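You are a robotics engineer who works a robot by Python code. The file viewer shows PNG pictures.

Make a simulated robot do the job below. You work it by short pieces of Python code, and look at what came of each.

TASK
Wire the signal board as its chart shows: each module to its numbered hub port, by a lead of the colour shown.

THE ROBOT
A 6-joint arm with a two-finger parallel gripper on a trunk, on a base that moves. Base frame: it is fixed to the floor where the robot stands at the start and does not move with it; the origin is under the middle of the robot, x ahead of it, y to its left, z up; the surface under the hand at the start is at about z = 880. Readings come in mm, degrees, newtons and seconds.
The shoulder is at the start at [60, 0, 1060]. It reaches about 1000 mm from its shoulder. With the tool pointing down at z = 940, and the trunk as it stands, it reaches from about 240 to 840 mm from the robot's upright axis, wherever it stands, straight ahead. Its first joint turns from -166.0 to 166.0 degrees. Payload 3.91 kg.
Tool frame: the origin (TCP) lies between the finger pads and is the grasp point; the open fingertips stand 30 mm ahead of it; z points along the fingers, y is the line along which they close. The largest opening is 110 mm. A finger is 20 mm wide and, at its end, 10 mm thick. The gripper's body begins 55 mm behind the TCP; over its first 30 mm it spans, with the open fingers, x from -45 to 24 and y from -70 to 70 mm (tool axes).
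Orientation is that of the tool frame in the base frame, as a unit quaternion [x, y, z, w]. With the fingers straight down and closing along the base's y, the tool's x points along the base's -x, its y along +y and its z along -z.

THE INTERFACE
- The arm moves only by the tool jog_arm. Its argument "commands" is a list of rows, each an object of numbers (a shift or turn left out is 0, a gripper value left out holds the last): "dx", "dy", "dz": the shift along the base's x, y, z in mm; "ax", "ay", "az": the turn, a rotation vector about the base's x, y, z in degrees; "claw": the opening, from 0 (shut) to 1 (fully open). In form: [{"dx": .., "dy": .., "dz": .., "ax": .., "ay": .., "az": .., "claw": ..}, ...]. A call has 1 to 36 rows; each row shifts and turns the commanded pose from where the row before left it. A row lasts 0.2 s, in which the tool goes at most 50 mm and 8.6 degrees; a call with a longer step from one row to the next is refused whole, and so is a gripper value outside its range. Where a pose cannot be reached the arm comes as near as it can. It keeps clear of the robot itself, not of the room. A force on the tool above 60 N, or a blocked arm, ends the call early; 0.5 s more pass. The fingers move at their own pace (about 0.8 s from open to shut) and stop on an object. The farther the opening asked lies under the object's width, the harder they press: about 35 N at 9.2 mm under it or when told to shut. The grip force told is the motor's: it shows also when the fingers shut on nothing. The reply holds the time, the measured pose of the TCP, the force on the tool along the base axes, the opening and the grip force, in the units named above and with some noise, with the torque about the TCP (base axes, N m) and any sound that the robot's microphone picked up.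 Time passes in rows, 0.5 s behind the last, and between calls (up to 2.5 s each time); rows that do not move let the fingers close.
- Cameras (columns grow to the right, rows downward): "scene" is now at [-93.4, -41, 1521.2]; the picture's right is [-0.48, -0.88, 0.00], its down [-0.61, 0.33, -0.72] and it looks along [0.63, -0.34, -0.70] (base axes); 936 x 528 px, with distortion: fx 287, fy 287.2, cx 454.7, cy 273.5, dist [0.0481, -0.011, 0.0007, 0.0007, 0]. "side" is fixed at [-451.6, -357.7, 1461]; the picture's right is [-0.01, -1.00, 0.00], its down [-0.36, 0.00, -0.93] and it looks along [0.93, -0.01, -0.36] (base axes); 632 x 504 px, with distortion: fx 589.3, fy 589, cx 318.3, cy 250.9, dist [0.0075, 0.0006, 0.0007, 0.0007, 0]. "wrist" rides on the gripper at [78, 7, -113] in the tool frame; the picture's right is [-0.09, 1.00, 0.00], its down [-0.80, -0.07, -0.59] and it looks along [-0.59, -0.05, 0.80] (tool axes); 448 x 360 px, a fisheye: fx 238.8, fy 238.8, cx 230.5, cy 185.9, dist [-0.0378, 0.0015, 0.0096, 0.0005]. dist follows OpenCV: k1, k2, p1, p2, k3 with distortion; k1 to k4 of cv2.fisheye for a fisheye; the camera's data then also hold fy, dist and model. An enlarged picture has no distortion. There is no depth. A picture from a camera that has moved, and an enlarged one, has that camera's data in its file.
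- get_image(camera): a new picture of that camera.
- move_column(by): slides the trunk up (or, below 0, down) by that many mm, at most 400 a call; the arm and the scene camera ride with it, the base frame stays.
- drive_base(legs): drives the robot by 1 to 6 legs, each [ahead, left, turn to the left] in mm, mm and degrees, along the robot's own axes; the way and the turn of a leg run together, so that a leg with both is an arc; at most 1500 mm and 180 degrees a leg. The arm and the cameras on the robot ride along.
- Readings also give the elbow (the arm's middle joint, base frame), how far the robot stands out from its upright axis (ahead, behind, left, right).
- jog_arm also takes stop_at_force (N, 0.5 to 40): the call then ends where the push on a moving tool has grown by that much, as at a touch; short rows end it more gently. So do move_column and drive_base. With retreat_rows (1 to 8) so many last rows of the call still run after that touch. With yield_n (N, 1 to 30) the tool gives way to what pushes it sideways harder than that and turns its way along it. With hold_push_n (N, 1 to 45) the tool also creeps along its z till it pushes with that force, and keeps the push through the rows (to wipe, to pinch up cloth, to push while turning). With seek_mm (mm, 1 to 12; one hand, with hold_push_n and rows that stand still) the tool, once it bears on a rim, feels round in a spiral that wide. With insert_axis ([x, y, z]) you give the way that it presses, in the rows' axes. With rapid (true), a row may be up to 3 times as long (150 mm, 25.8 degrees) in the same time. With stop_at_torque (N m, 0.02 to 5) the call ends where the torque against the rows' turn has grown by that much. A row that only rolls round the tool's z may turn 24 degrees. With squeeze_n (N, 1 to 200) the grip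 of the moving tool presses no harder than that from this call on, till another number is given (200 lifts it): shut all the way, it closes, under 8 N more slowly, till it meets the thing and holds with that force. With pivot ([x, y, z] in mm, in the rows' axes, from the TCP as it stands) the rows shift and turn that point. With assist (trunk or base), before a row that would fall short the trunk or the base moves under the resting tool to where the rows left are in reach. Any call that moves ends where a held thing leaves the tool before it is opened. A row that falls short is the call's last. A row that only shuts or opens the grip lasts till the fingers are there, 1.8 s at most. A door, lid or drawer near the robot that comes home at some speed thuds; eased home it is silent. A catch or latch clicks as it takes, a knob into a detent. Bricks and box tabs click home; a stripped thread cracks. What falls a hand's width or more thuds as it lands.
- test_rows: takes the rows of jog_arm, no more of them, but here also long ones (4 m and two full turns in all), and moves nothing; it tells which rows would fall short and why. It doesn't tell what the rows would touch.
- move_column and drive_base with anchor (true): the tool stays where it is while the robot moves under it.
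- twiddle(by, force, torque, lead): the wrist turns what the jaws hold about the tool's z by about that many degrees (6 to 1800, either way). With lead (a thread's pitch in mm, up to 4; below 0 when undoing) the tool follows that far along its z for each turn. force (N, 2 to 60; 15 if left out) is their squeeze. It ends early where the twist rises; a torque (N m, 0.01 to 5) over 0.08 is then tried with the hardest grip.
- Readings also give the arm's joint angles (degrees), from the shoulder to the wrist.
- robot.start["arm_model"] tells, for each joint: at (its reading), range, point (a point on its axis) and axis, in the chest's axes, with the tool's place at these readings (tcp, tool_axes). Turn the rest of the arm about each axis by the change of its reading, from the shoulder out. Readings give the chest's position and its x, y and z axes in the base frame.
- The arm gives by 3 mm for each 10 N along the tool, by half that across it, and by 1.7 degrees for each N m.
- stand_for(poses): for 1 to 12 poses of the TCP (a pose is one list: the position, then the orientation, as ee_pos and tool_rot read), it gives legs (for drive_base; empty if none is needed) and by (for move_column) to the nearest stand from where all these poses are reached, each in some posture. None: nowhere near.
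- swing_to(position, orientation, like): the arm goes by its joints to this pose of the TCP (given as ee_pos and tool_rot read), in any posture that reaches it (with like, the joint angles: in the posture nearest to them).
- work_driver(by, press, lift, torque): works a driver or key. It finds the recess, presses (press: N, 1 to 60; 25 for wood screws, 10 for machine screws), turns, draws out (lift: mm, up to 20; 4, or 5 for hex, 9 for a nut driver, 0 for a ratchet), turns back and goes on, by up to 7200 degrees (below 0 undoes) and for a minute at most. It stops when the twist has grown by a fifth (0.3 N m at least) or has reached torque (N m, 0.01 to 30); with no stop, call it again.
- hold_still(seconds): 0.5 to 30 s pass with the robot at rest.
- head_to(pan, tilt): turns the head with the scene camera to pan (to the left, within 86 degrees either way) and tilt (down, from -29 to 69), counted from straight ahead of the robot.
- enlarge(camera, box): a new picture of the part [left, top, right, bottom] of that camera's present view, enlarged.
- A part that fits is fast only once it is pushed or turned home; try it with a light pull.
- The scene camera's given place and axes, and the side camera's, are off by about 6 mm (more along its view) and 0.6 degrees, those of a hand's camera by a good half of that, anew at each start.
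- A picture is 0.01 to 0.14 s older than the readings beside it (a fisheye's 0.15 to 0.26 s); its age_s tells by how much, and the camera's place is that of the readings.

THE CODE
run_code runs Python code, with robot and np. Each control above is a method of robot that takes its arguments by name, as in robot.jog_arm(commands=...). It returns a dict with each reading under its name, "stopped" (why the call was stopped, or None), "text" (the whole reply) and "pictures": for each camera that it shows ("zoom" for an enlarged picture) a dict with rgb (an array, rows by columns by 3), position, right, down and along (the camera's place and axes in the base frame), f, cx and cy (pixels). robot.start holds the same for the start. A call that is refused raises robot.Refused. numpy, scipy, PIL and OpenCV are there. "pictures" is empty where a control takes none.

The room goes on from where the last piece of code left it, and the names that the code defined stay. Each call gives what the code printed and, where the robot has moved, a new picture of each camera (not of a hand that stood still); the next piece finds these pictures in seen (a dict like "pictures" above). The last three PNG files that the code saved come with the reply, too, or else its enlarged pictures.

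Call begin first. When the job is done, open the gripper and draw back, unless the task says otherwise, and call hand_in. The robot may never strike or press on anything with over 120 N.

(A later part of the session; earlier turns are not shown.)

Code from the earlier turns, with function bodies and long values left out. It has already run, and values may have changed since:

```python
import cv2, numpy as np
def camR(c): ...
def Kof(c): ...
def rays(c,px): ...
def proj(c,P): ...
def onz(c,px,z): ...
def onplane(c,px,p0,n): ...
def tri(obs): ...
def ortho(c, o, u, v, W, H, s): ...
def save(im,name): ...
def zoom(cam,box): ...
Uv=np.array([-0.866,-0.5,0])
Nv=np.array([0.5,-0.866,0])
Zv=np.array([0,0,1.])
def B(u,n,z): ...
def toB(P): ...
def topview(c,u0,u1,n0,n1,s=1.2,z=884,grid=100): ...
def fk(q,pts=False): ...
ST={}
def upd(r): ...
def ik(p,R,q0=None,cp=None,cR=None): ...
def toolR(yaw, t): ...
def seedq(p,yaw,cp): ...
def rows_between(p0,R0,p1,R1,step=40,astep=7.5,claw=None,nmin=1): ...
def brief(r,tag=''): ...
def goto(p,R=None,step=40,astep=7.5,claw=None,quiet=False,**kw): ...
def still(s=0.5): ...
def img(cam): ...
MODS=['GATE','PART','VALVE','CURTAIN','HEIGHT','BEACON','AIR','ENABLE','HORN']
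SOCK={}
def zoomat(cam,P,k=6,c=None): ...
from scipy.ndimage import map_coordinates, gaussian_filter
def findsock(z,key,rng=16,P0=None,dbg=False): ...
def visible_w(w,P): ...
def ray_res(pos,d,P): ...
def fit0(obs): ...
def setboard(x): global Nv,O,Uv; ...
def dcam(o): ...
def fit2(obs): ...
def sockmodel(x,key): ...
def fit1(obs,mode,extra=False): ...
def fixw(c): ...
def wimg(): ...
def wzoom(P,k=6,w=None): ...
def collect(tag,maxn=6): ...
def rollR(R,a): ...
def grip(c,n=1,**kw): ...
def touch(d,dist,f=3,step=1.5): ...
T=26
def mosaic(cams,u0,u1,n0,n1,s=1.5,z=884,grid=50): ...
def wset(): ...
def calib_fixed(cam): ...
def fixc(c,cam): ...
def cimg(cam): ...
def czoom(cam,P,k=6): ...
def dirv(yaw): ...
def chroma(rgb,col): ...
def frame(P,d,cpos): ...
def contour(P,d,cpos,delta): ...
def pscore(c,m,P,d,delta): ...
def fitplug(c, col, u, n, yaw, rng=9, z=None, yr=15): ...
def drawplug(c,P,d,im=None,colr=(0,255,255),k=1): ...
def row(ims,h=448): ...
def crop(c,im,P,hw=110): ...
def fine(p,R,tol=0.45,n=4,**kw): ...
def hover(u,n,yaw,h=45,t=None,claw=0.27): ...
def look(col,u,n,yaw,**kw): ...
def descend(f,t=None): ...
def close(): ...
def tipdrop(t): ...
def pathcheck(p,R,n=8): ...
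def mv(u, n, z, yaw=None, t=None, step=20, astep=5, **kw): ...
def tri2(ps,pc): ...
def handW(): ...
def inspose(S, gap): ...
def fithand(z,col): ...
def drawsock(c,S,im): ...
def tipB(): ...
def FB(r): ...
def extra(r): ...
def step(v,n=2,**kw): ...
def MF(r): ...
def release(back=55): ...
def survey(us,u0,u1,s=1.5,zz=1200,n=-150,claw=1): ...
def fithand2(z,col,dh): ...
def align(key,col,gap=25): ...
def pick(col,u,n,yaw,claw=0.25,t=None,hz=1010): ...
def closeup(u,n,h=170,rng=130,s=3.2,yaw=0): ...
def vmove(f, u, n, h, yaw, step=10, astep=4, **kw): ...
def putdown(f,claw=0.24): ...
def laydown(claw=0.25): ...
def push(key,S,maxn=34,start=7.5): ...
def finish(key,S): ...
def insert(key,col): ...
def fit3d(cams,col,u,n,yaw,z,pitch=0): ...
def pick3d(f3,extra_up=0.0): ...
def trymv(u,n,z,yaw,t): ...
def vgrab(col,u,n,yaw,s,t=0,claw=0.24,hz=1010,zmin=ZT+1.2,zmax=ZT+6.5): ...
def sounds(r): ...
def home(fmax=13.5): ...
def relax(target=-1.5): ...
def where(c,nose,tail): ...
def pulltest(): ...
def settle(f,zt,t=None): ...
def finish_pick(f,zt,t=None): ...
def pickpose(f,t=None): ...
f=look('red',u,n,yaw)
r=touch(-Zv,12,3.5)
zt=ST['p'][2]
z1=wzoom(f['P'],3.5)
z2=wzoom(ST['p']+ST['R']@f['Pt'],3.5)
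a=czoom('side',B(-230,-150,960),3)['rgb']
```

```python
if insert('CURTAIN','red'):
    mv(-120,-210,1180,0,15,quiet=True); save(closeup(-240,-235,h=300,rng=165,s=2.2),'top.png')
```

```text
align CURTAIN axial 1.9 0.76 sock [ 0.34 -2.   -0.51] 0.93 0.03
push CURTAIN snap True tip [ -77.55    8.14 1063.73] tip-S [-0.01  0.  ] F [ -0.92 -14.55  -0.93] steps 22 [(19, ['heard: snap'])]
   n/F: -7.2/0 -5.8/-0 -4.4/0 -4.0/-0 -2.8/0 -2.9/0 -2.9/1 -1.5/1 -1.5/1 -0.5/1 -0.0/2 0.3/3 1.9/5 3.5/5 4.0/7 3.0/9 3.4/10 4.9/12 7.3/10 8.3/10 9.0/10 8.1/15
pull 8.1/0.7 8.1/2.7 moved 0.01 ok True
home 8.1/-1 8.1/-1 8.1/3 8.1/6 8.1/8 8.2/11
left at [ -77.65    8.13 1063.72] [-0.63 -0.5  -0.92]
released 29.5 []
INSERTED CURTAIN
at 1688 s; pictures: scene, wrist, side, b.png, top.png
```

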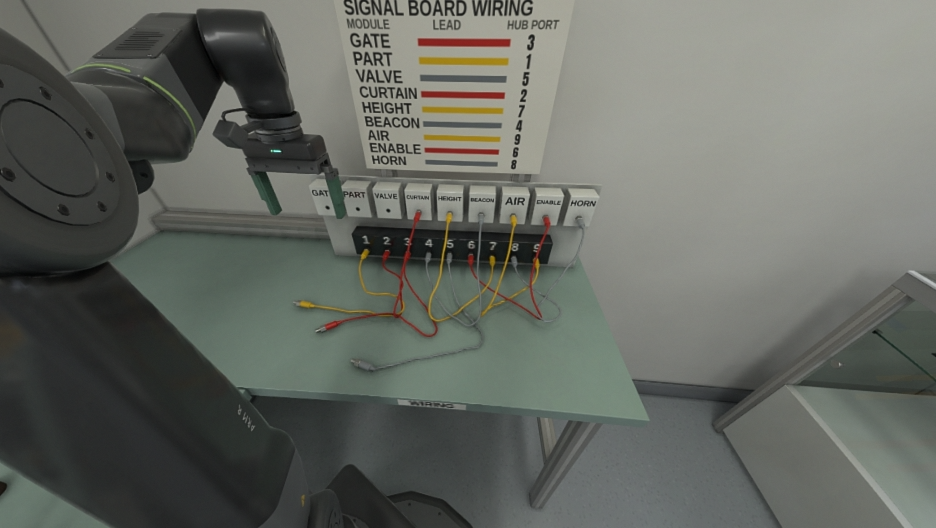

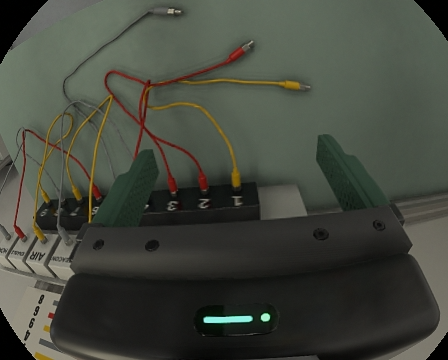

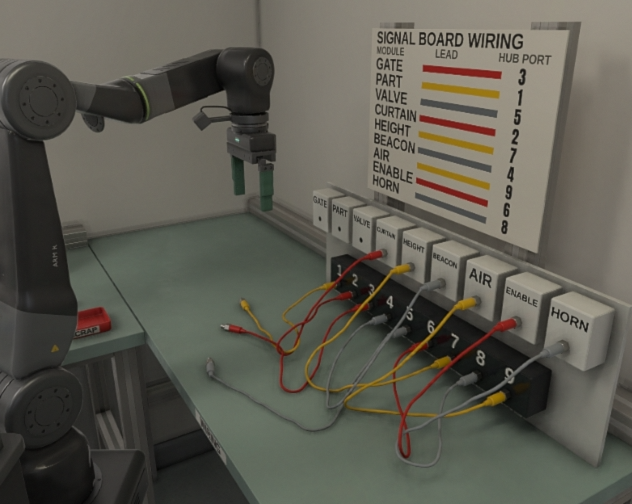

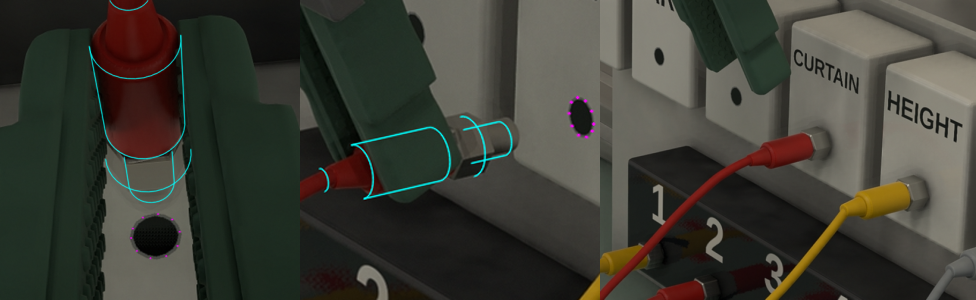

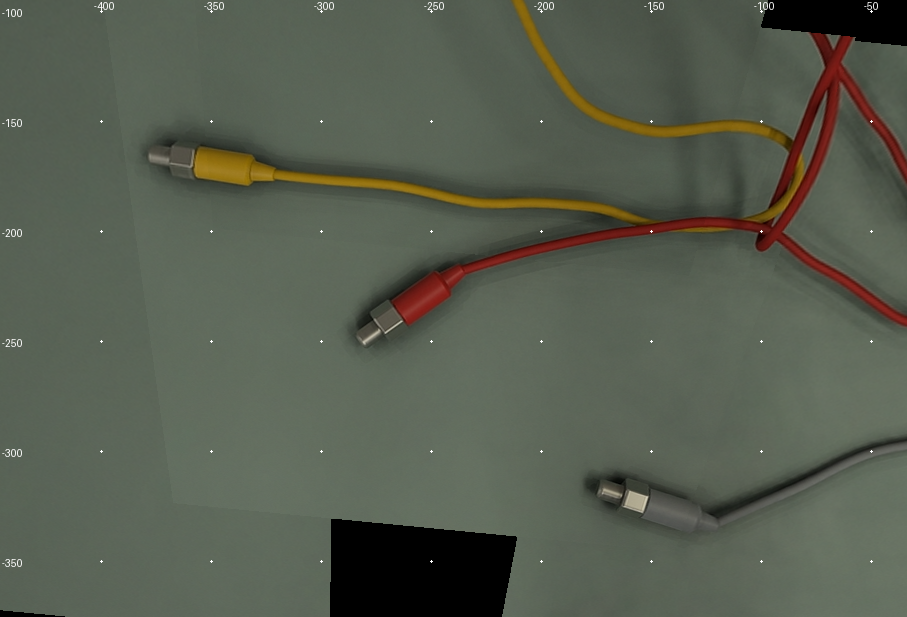

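```python
goto(B(-260,-240,1110),toolR(100,15),quiet=True,claw=0.25)
g=pick('red',-254,-230,126,hz=1000)
mv(-290,-275,925,100,step=6,quiet=True); mv(-300,-285,903,80,step=6,quiet=True); laydown()
goto(ST['p']+50*Zv,quiet=True); still()
save(closeup(-260,-235,h=280,rng=150,s=2.0),'top.png')
```

```text
plug red [-253.33 -231.85  125.03    0.96]
touch z 912.4 True want 912.2679278039495 err [ 0.64 -2.5 ]
settle [-252.65 -230.72    0.66] shift [-1.36  1.56 -0.48]
settle [-252.85 -230.46    0.7 ] shift [-0.01 -1.97 -0.68]
closed B [-242.81 -225.29  913.9 ] F(u,n,z) [0.41 0.11 1.1 ] gap 12.4 grip 35.3 q [  47.4   28.6   90.5   25.    72.8 -122.5] stop None
in hand dh 0.9 [0.4  0.74] gap 12.4
down at 912.6 True
at 1720 s; pictures: scene, wrist, side, a.png, top.png
```

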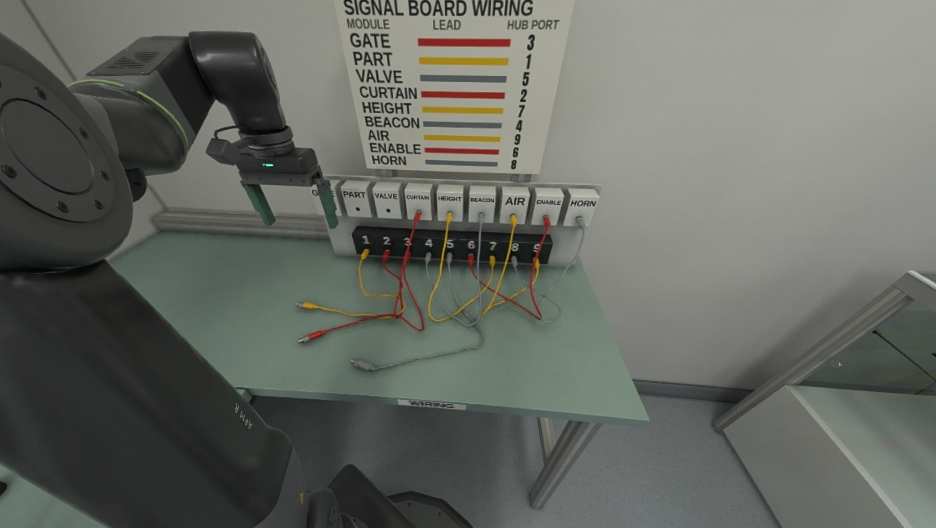

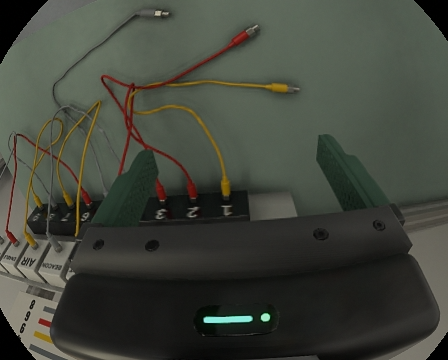

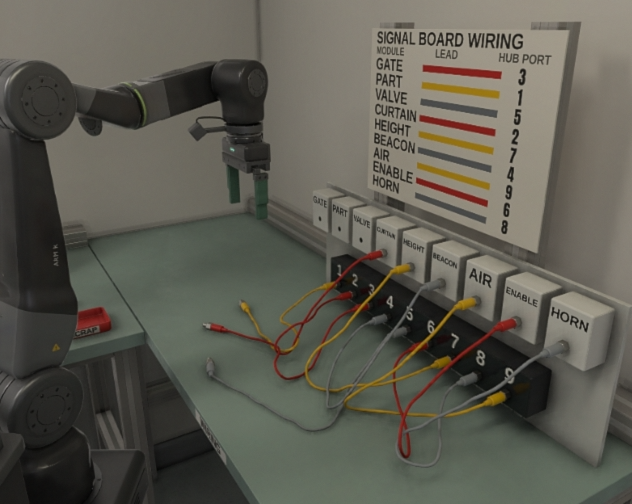

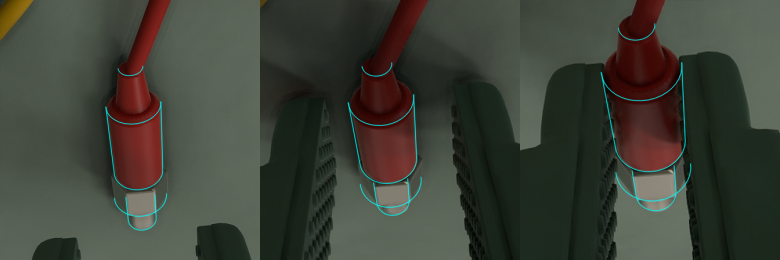

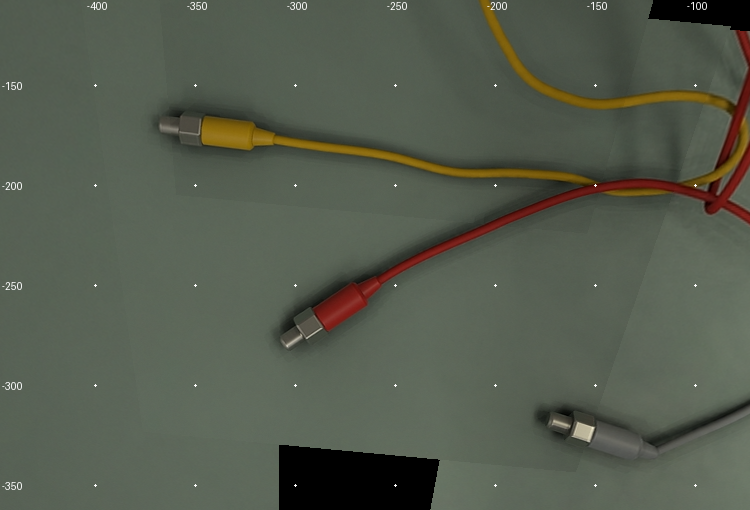

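```python
goto(B(-330,-180,1110),toolR(70,15),quiet=True,claw=0.25)
g=pick('yellow',-334,-174,84,hz=1000)
mv(-320,-130,960,65,step=7,quiet=True)
mv(-270,-120,1050,20,step=8,astep=4,quiet=True)
mv(-234,-105,1072,0,step=8,astep=4,quiet=True)
if insert('PART','yellow'):
    mv(-240,-210,1180,0,15,quiet=True); save(closeup(-220,-225,h=300,rng=160,s=2.0),'top.png')
```

```text
plug yellow [-334.48 -175.6    82.84    0.97]
touch z 911.8 True want 912.2679278039495 err [1.69 0.57]
settle [-332.51 -175.58    0.82] shift [-2.72  0.56 -0.18]
settle [-331.9  -175.39    0.82] shift [-1.12  0.23 -0.58]
closed B [-321.77 -176.29  913.7 ] F(u,n,z) [0.46 0.78 0.1 ] gap 12.5 grip 34.7 q [ 39.2  28.2  90.4  29.4  52.3 -79. ] stop None
in hand dh 0.9 [-1.2   0.79] gap 12.4
align PART axial -1.3 0.73 sock [-0.26 -2.    1.  ] 0.91 0.03
push PART snap True tip [-233.71    7.66 1066.05] tip-S [0.23 0.82] F [ -0.1  -14.03  -1.  ] steps 19 [(16, ['heard: snap'])]
   n/F: -6.9/-0 -4.2/-0 -4.3/0 -3.3/-0 -3.8/0 -2.8/0 -1.4/1 -1.3/1 -1.0/3 -0.7/4 1.9/4 1.8/6 2.7/8 3.4/10 3.7/10 6.3/9 7.3/10 7.6/12 7.7/14
pull 7.6/-0.7 7.6/-0.5 7.6/1.5 7.8/3.9 moved -0.18 ok True
home 7.8/-2 7.8/-0 7.8/2 7.8/5 7.8/7 7.8/10 7.8/13
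left at [-233.04    7.82 1066.29] [-0.76 -2.37  2.61]
released 29.1 []
INSERTED PART
at 1788 s; pictures: scene, wrist, side, a.png, b.png, top.png
```

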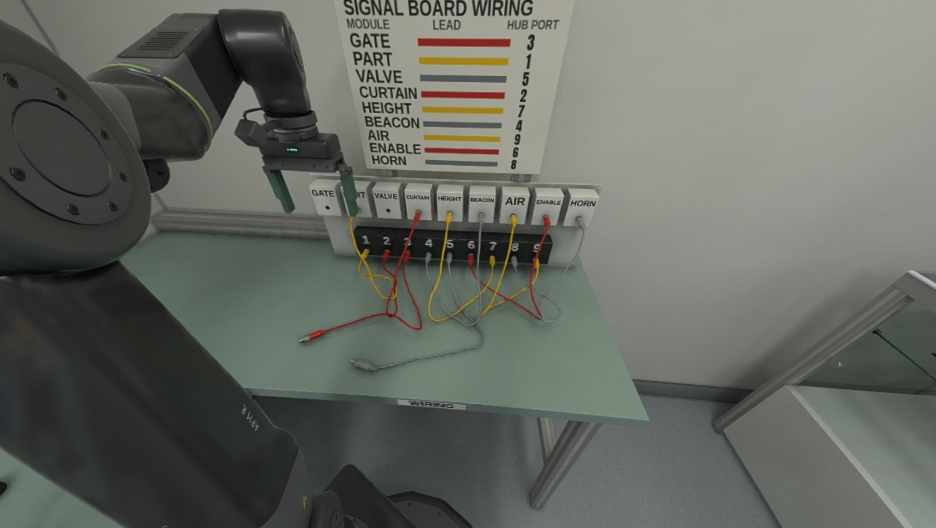

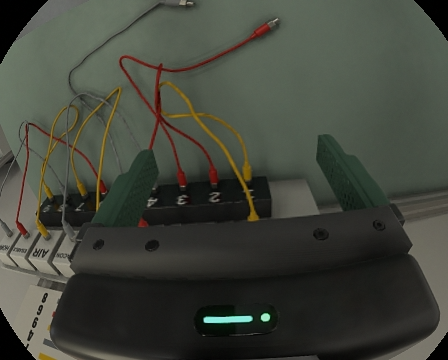

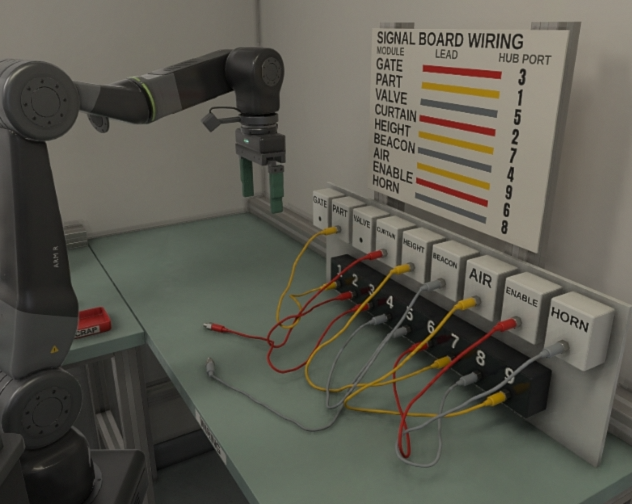

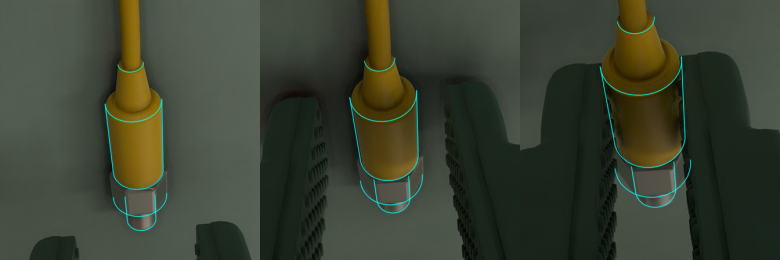

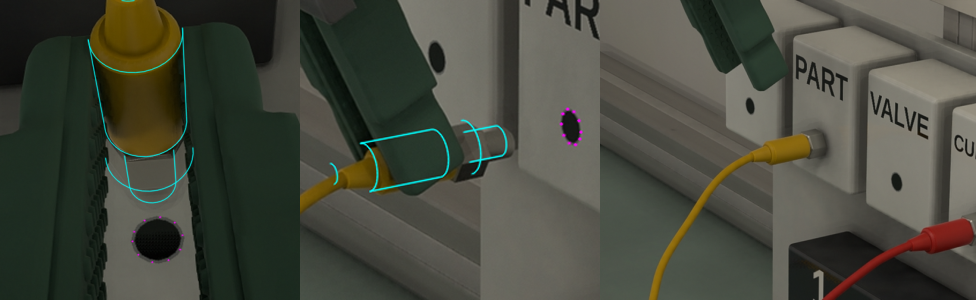

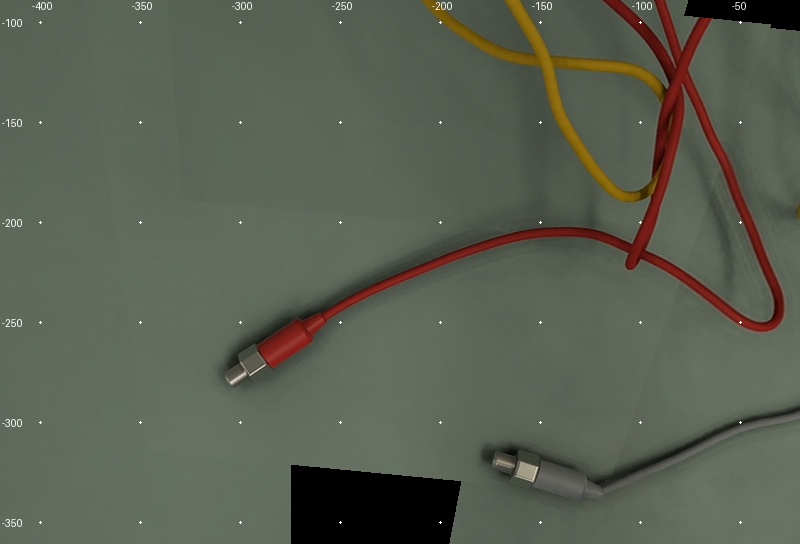

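```python
goto(B(-290,-280,1130),toolR(100,15),quiet=True,claw=0.25)
g=pick('red',-277,-260,124,hz=1000)
mv(-295,-250,990,90,step=7,quiet=True)
mv(-305,-200,1060,35,step=8,astep=4,quiet=True)
mv(-312,-125,1072,0,step=8,astep=4,quiet=True); still(); print(FB(ST['r']))
mv(-312,-65,1066,0,step=6,quiet=True,stop_at_force=3); still(1); print(FB(ST['r']))
save(czoom('side',B(-200,-130,970),3)['rgb'],'b.png')
```

```text
plug red [-276.42 -260.23  123.87    0.97]
touch z 910.4 True want 912.2679278039495 err [-1.66  0.85]
settle [-277.52 -259.19    0.74] shift [ 2.85 -0.45 -1.48]
settle [-276.5  -259.51    0.7 ] shift [-0.14  0.89  0.02]
closed B [-267.32 -252.64  911.3 ] F(u,n,z) [ 0.73 -0.54  1.4 ] gap 12.2 grip 34.7 q [  43.6   26.2   94.6   26.9   69.8 -119.2] stop None
in hand dh -0.1 [0.7 0.7] gap 12.1
[ 0.15  0.26 -0.2 ]
[-0.09  0.05  0.3 ]
at 1818 s; pictures: scene, wrist, side, a.png, b.png
```

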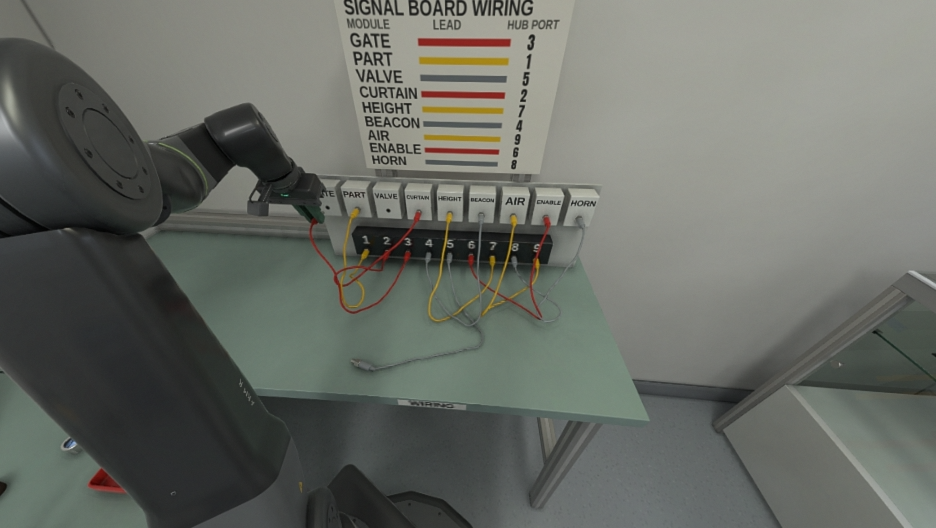

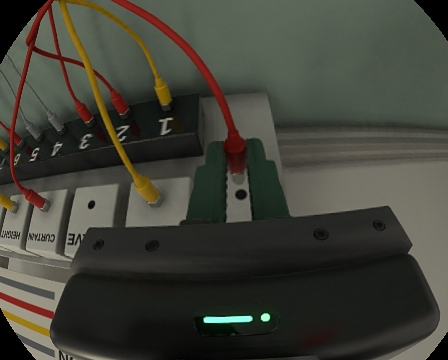

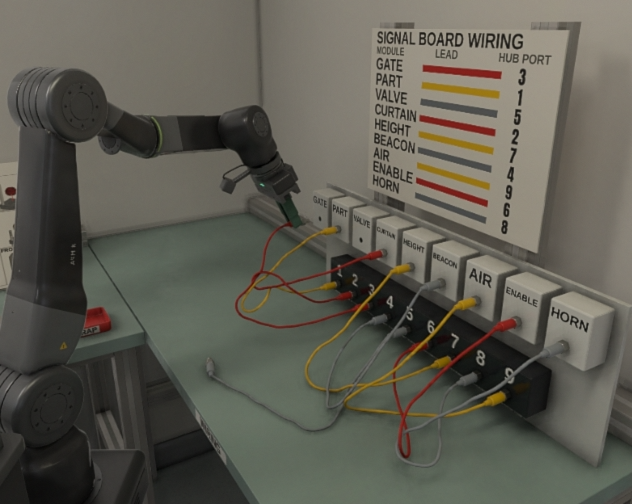

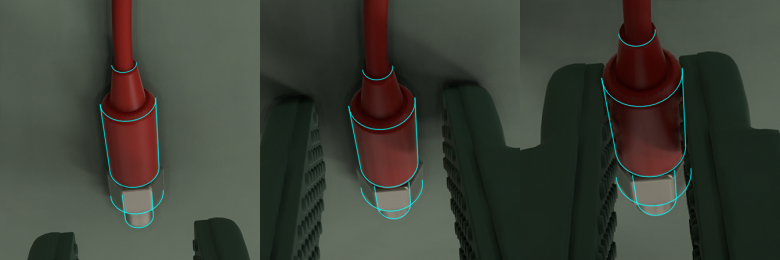

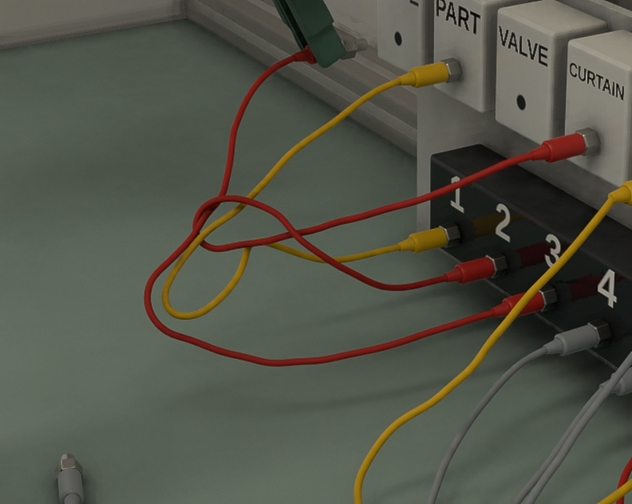

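```python
if insert('GATE','red'):
    mv(-300,-200,1190,0,15,quiet=True); goto(B(-150,-300,1170),toolR(55,15),quiet=True,claw=0.25)
    g=pick('grey',-141,-326,73,hz=1000)
```

```text
align GATE axial 0.3 0.75 sock [-0.26 -2.   -0.59] 0.88 0.03
push GATE snap True tip [-312.02    9.48 1063.99] tip-S [-0.17  0.35] F [ -0.36 -15.98  -1.24] steps 25 [(21, ['heard: snap'])]
   n/F: -6.6/1 -4.8/-0 -4.7/-0 -5.1/0 -5.3/0 -5.3/-0 -4.8/0 -3.2/0 -3.0/0 -3.7/0 -1.5/0 0.1/0 0.3/2 0.7/3 1.9/4 2.8/5 4.2/7 4.5/8 4.1/10 4.8/12 6.5/12 8.5/10 9.3/9 9.4/13 9.5/16
pull 9.4/-1.3 9.4/-1.4 9.4/1.5 9.4/1.9 9.4/2.0 9.4/4.2 moved 0.09 ok True
home 9.4/-2 9.4/1 9.3/4 9.4/6 9.3/8 9.5/11
left at [-312.04    9.42 1064.12] [-1.52 -1.28 -0.25]
released 29.1 []
INSERTED GATE
plug grey [-141.89 -328.2    72.7     0.4 ]
touch z 912.2 True want 912.2679278039495 err [ 1.   -2.51]
settle [-137.97 -331.33    0.26] shift [-4.62  2.25  1.02]
settle [-138.1  -329.29    0.26] shift [ 1.32 -2.79  0.92]
closed B [-128.64 -336.21  913.3 ] F(u,n,z) [ 1.19 -0.35  1.6 ] gap 12.5 grip 35.1 q [ 67.    8.8 116.1  31.8  54.4 -98.9] stop None
in hand dh 0.3 [2.8  0.32] gap 12.5
at 1882 s; pictures: scene, wrist, side, b.png, a.png
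```

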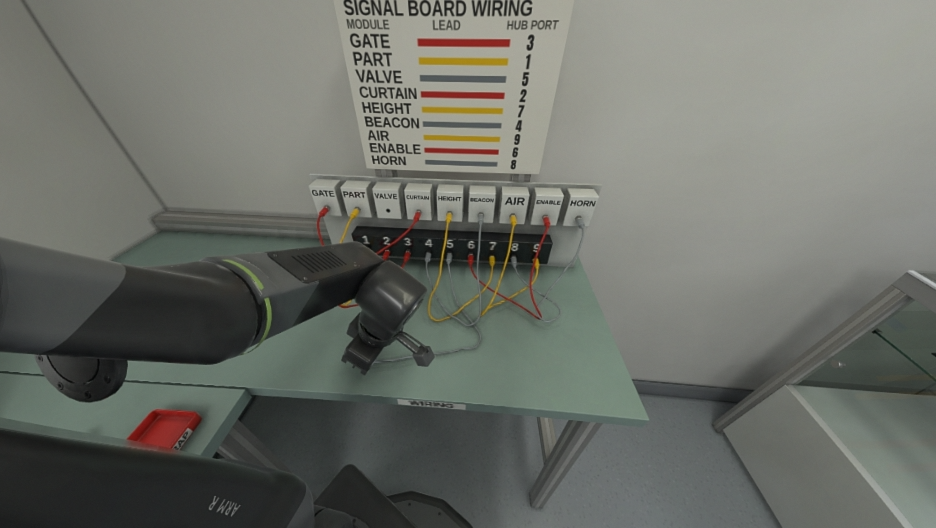

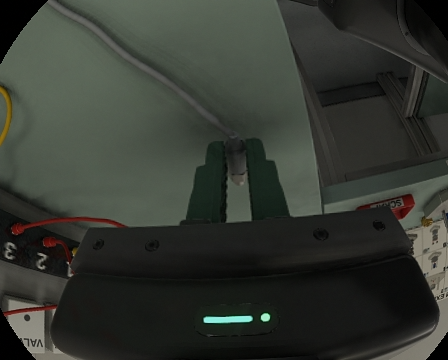

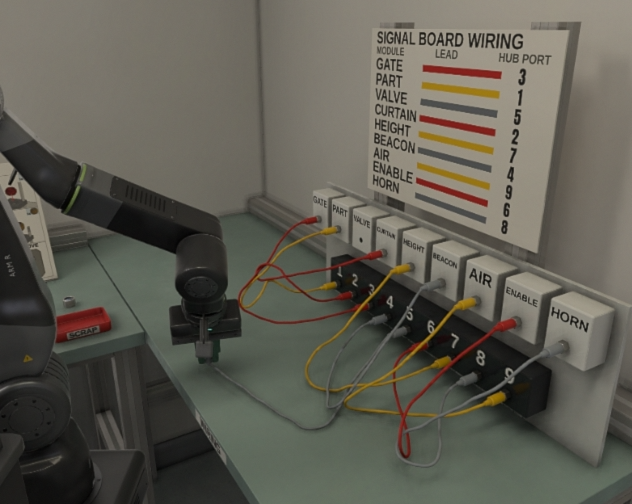

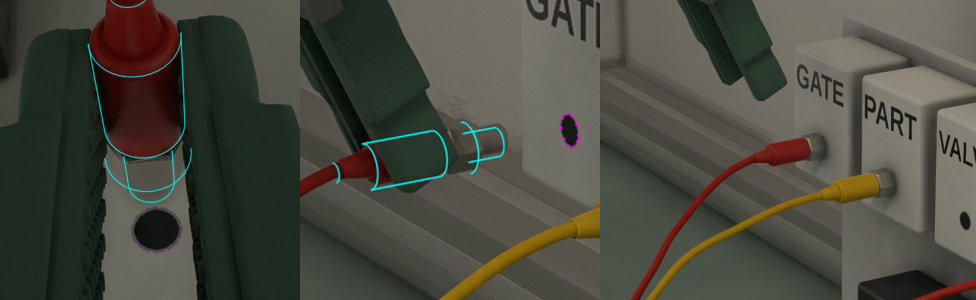

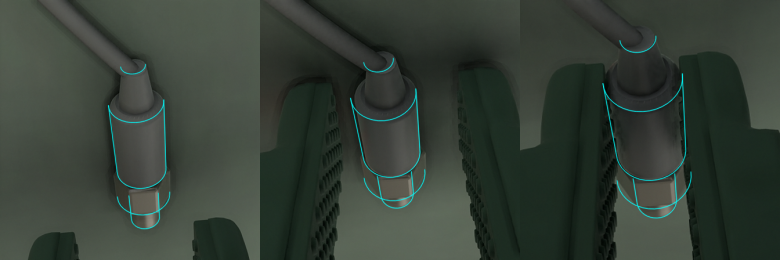

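```python
mv(-120,-310,1030,50,step=8,quiet=True)
mv(-130,-240,1120,5,step=8,astep=4,quiet=True)
mv(-156,-130,1100,0,step=8,astep=4,quiet=True); still(); print(FB(ST['r']))
mv(-156,-75,1072,0,step=6,quiet=True,stop_at_force=3); still(1); print(FB(ST['r']))
if insert('VALVE','grey'):
    mv(-156,-220,1190,0,15,quiet=True)
```

```text
[-0.26  0.15  0.3 ]
[ 0.07 -0.27  0.  ]
align VALVE axial 2.1 0.35 sock [ 0.3  -2.    1.18] 0.92 0.03
push VALVE snap True tip [-156.4     7.07 1066.54] tip-S [-0.92  1.13] F [  0.29 -15.53  -0.01] steps 20 [(16, ['heard: snap'])]
   n/F: -6.7/0 -6.9/0 -4.5/-0 -4.4/-0 -4.2/0 -3.2/-0 -2.9/0 -3.5/1 -3.0/3 -2.0/2 -0.1/4 1.1/5 1.3/7 1.9/8 2.3/9 4.1/12 4.3/9 7.0/9 6.9/11 7.1/16
pull 7.3/0.8 7.3/2.8 moved 0.06 ok True
home 7.4/-0 7.4/3 7.4/6 7.4/8 7.4/10 7.3/13
left at [-155.6     7.72 1066.97] [-0.87 -0.55  1.4 ]
released 29.4 []
INSERTED VALVE
at 1938 s; pictures: scene, wrist, side, b.png
```

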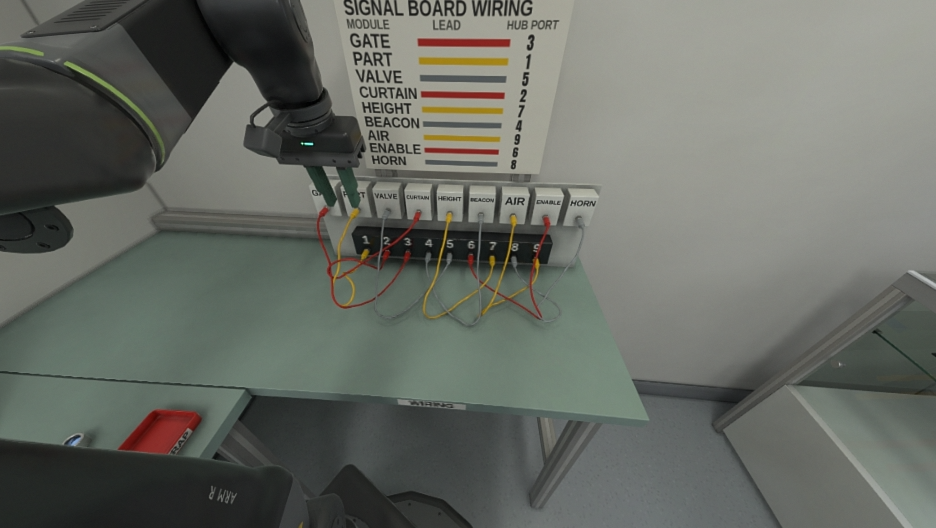

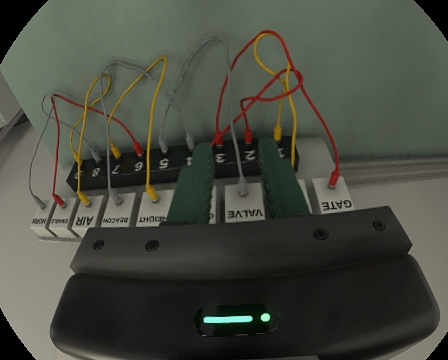

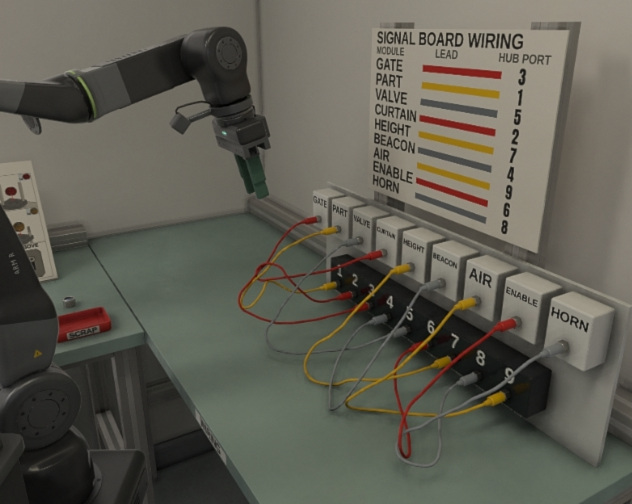

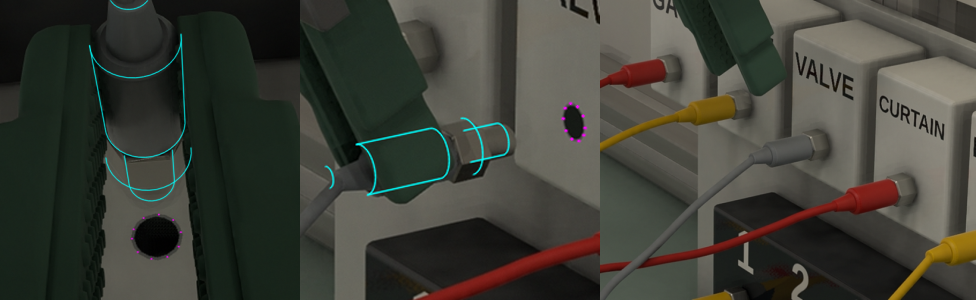

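```python
goto(B(-380,-260,1200),toolR(0,5),quiet=True,claw=1); still(3)
CH={'GATE':('red',3),'PART':('yellow',1),'VALVE':('grey',5),'CURTAIN':('red',2),'HEIGHT':('yellow',7),'BEACON':('grey',4),'AIR':('yellow',9),'ENABLE':('red',6),'HORN':('grey',8)}
COL={}
for m,(c,k) in CH.items(): COL[m]=c; COL[k]=c
def depth(c,key):
    m=chroma(c['rgb'],COL[key]); A=np.arange(-17,-5,0.05); S_=[]
    for a in A:
        i,o=contour(SOCK[key]+Nv*a,Nv,c['position'],0.5); px=proj(c,np.r_[i[-12:],o[-12:]]); v=map_coordinates(m,[px[:,1],px[:,0]],order=1,mode='nearest'); S_.append(np.mean(v[:12]-v[12:]))
    S_=gaussian_filter(np.array(S_),3); return A[np.argmax(S_)],S_.max()
tiles=[]
for key in MODS+list(range(1,10)):
    s=czoom('side',SOCK[key]-15*Nv,6); a,sc=depth(s,key); print(key,COL[key],round(a,2),round(float(sc),2))
    t=cv2.resize(crop(s,s['rgb'],SOCK[key]-12*Nv,55),(165,165),interpolation=cv2.INTER_CUBIC); 
    t=np.clip(255*(t/255.)**0.65,0,255).astype(np.uint8); cv2.putText(t,str(key),(3,14),cv2.FONT_HERSHEY_SIMPLEX,0.45,(255,255,255),1); tiles.append(t)
save(np.vstack([np.hstack(tiles[:9]),np.hstack(tiles[9:])]),'a.png')
c=zoom('scene',[295,170,615,350]); save(cv2.resize(c['rgb'],None,fx=1.5,fy=1.5,interpolation=cv2.INTER_CUBIC),'b.png')
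c=zoom('side',[225,180,625,490]); save(cv2.resize(c['rgb'],None,fx=1.6,fy=1.6,interpolation=cv2.INTER_CUBIC),'c.png')
```

```text
GATE red -11.05 0.81
PART yellow -10.9 0.76
VALVE grey -10.9 0.37
CURTAIN red -11.5 0.82
HEIGHT yellow -10.95 0.8
BEACON grey -10.35 0.31
AIR yellow -11.1 0.81
ENABLE red -11.15 0.85
HORN grey -10.6 0.32
1 yellow -11.9 0.81
2 red -10.75 0.88
3 red -11.05 0.88
4 grey -10.05 0.28
5 grey -11.65 0.26
6 red -10.9 0.61
7 yellow -11.55 0.67
8 grey -11.2 0.26
9 yellow -11.35 0.87
at 1943 s; pictures: scene, wrist, side, a.png, b.png, c.png
```

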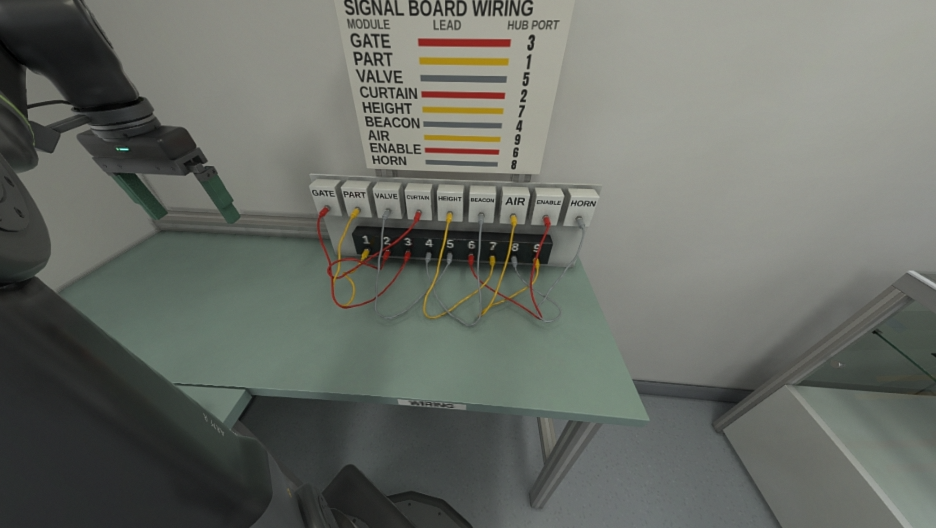

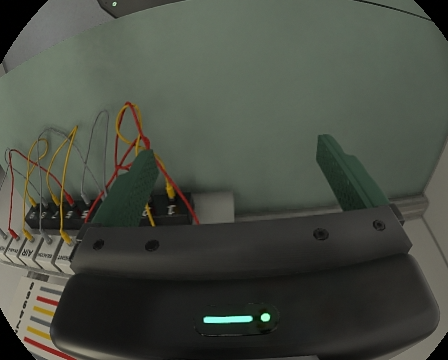

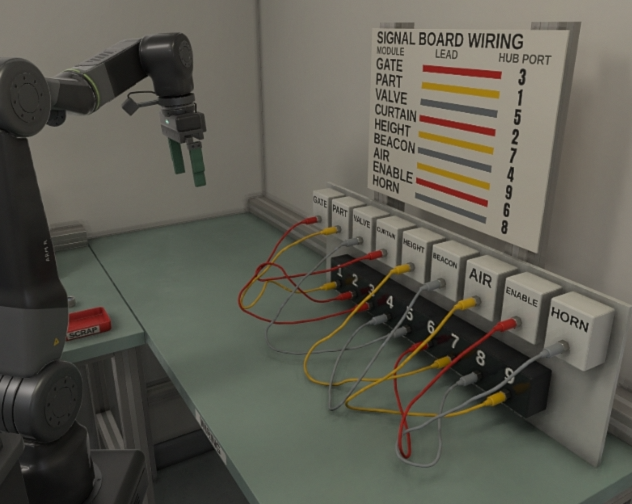

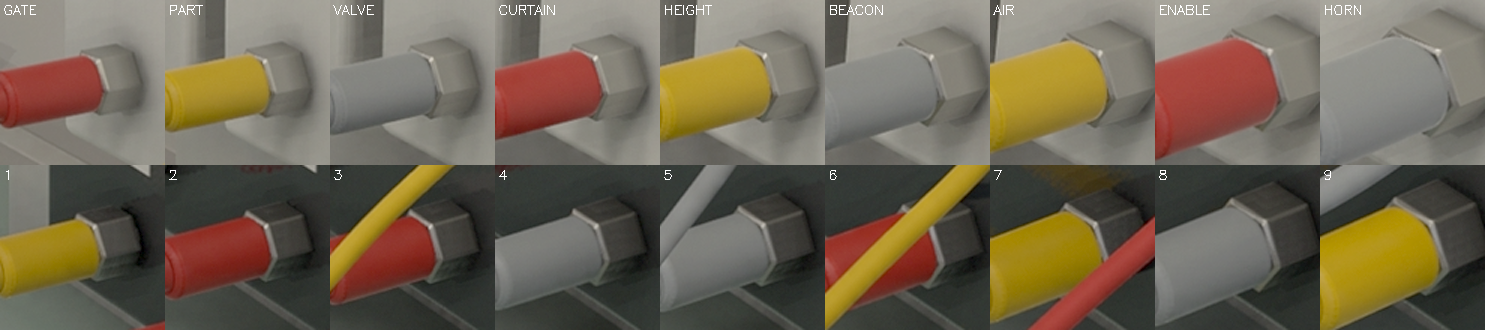

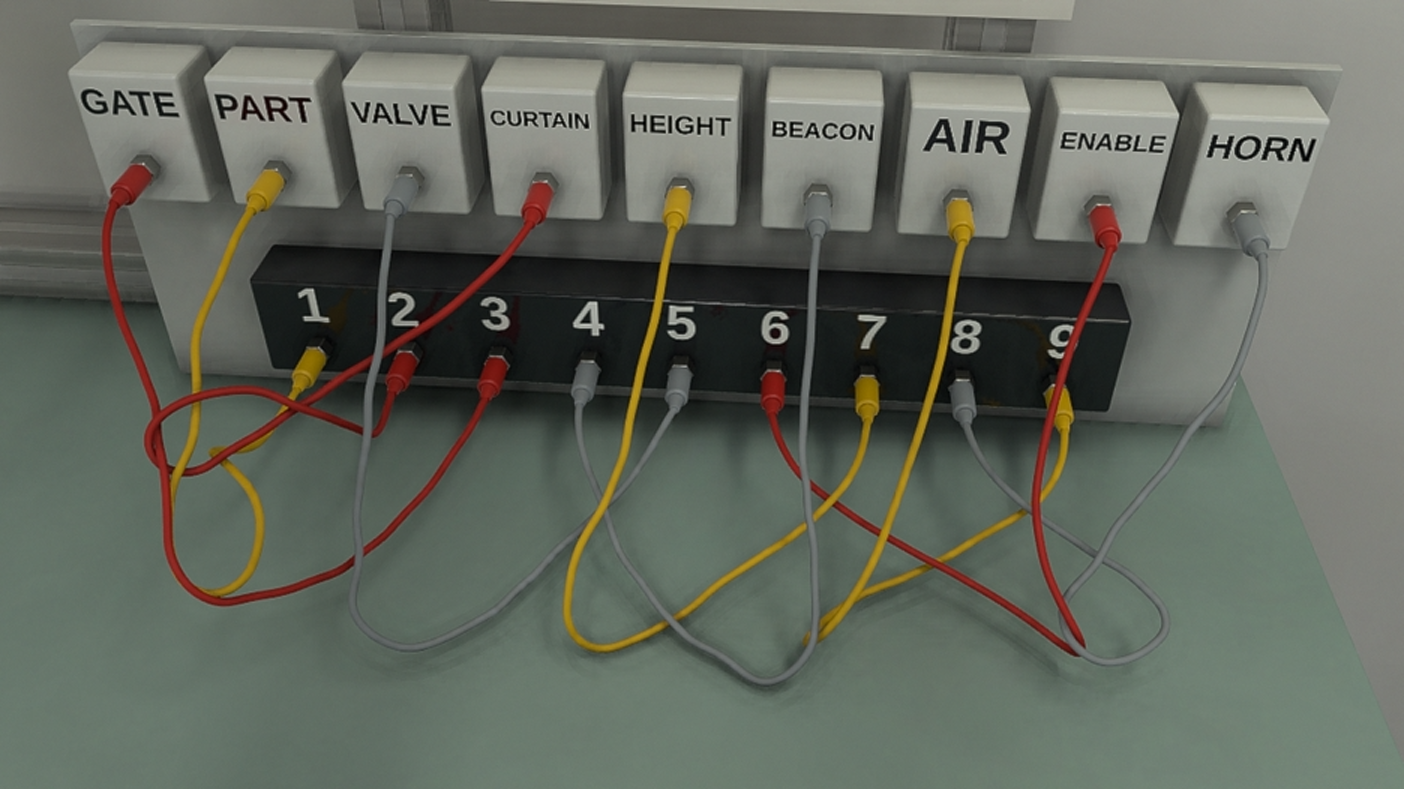

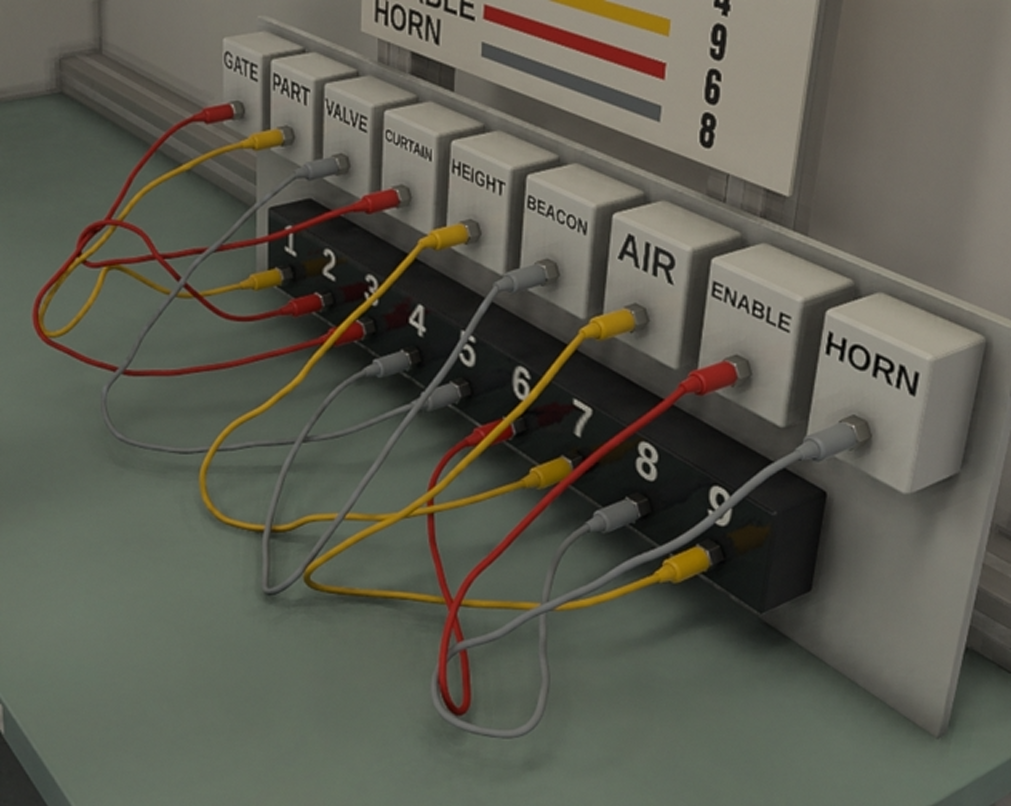

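```python
tiles={}
for u,keys in ((-200,['GATE','PART','VALVE',1,2,3]),(0,['CURTAIN','HEIGHT','BEACON',4,5,6]),(200,['AIR','ENABLE','HORN',7,8,9])):
    goto(B(u,-150,1200),toolR(0,-3),quiet=True); goto(B(u,-70,1185),toolR(0,-3),quiet=True,step=15); still(0.8); w=wimg()
    for key in keys:
        z=wzoom(SOCK[key]-10*Nv,6,w); t=ortho(z,SOCK[key]-16.5*Uv+12*Nv+6*Zv,Uv,-Nv,165,190,5)
        t=np.ascontiguousarray(np.clip(255*(t/255.)**0.6,0,255).astype(np.uint8)); cv2.putText(t,str(key),(3,14),cv2.FONT_HERSHEY_SIMPLEX,0.45,(255,255,255),1); tiles[key]=t
        print(key,round(depth(z,key)[0],1),end='; ')
    goto(B(u,-150,1200),toolR(0,-3),quiet=True)
save(np.vstack([np.hstack([tiles[k] for k in MODS]),np.hstack([tiles[k] for k in range(1,10)])]),'a.png')
goto(B(-100,-230,1220),toolR(0,5),quiet=True); r=goto(B(-330,-300,1220),toolR(20,5),claw=1); still(3)
```

```text
GATE -17.0; PART -11.4; VALVE -11.8; 1 -12.1; 2 -11.0; 3 -11.1; CURTAIN -12.4; HEIGHT -11.9; BEACON -12.7; 4 -12.8; 5 -12.9; 6 -12.1; AIR -11.9; ENABLE -12.2; HORN -12.9; 7 -12.0; 8 -12.4; 9 -12.0;  B [-331.57 -303.64 1219.3 ] F(u,n,z) [0.6  0.23 0.3 ] gap 109.4 grip 0.1 q [ 16.5   5.1  69.2  -1.9 101.   23.2] stop None
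   err [-0.49  3.94 -0.7 ] [ 0.02 -0.25 -0.42]
at 1966 s; pictures: scene, wrist, side, a.png
```

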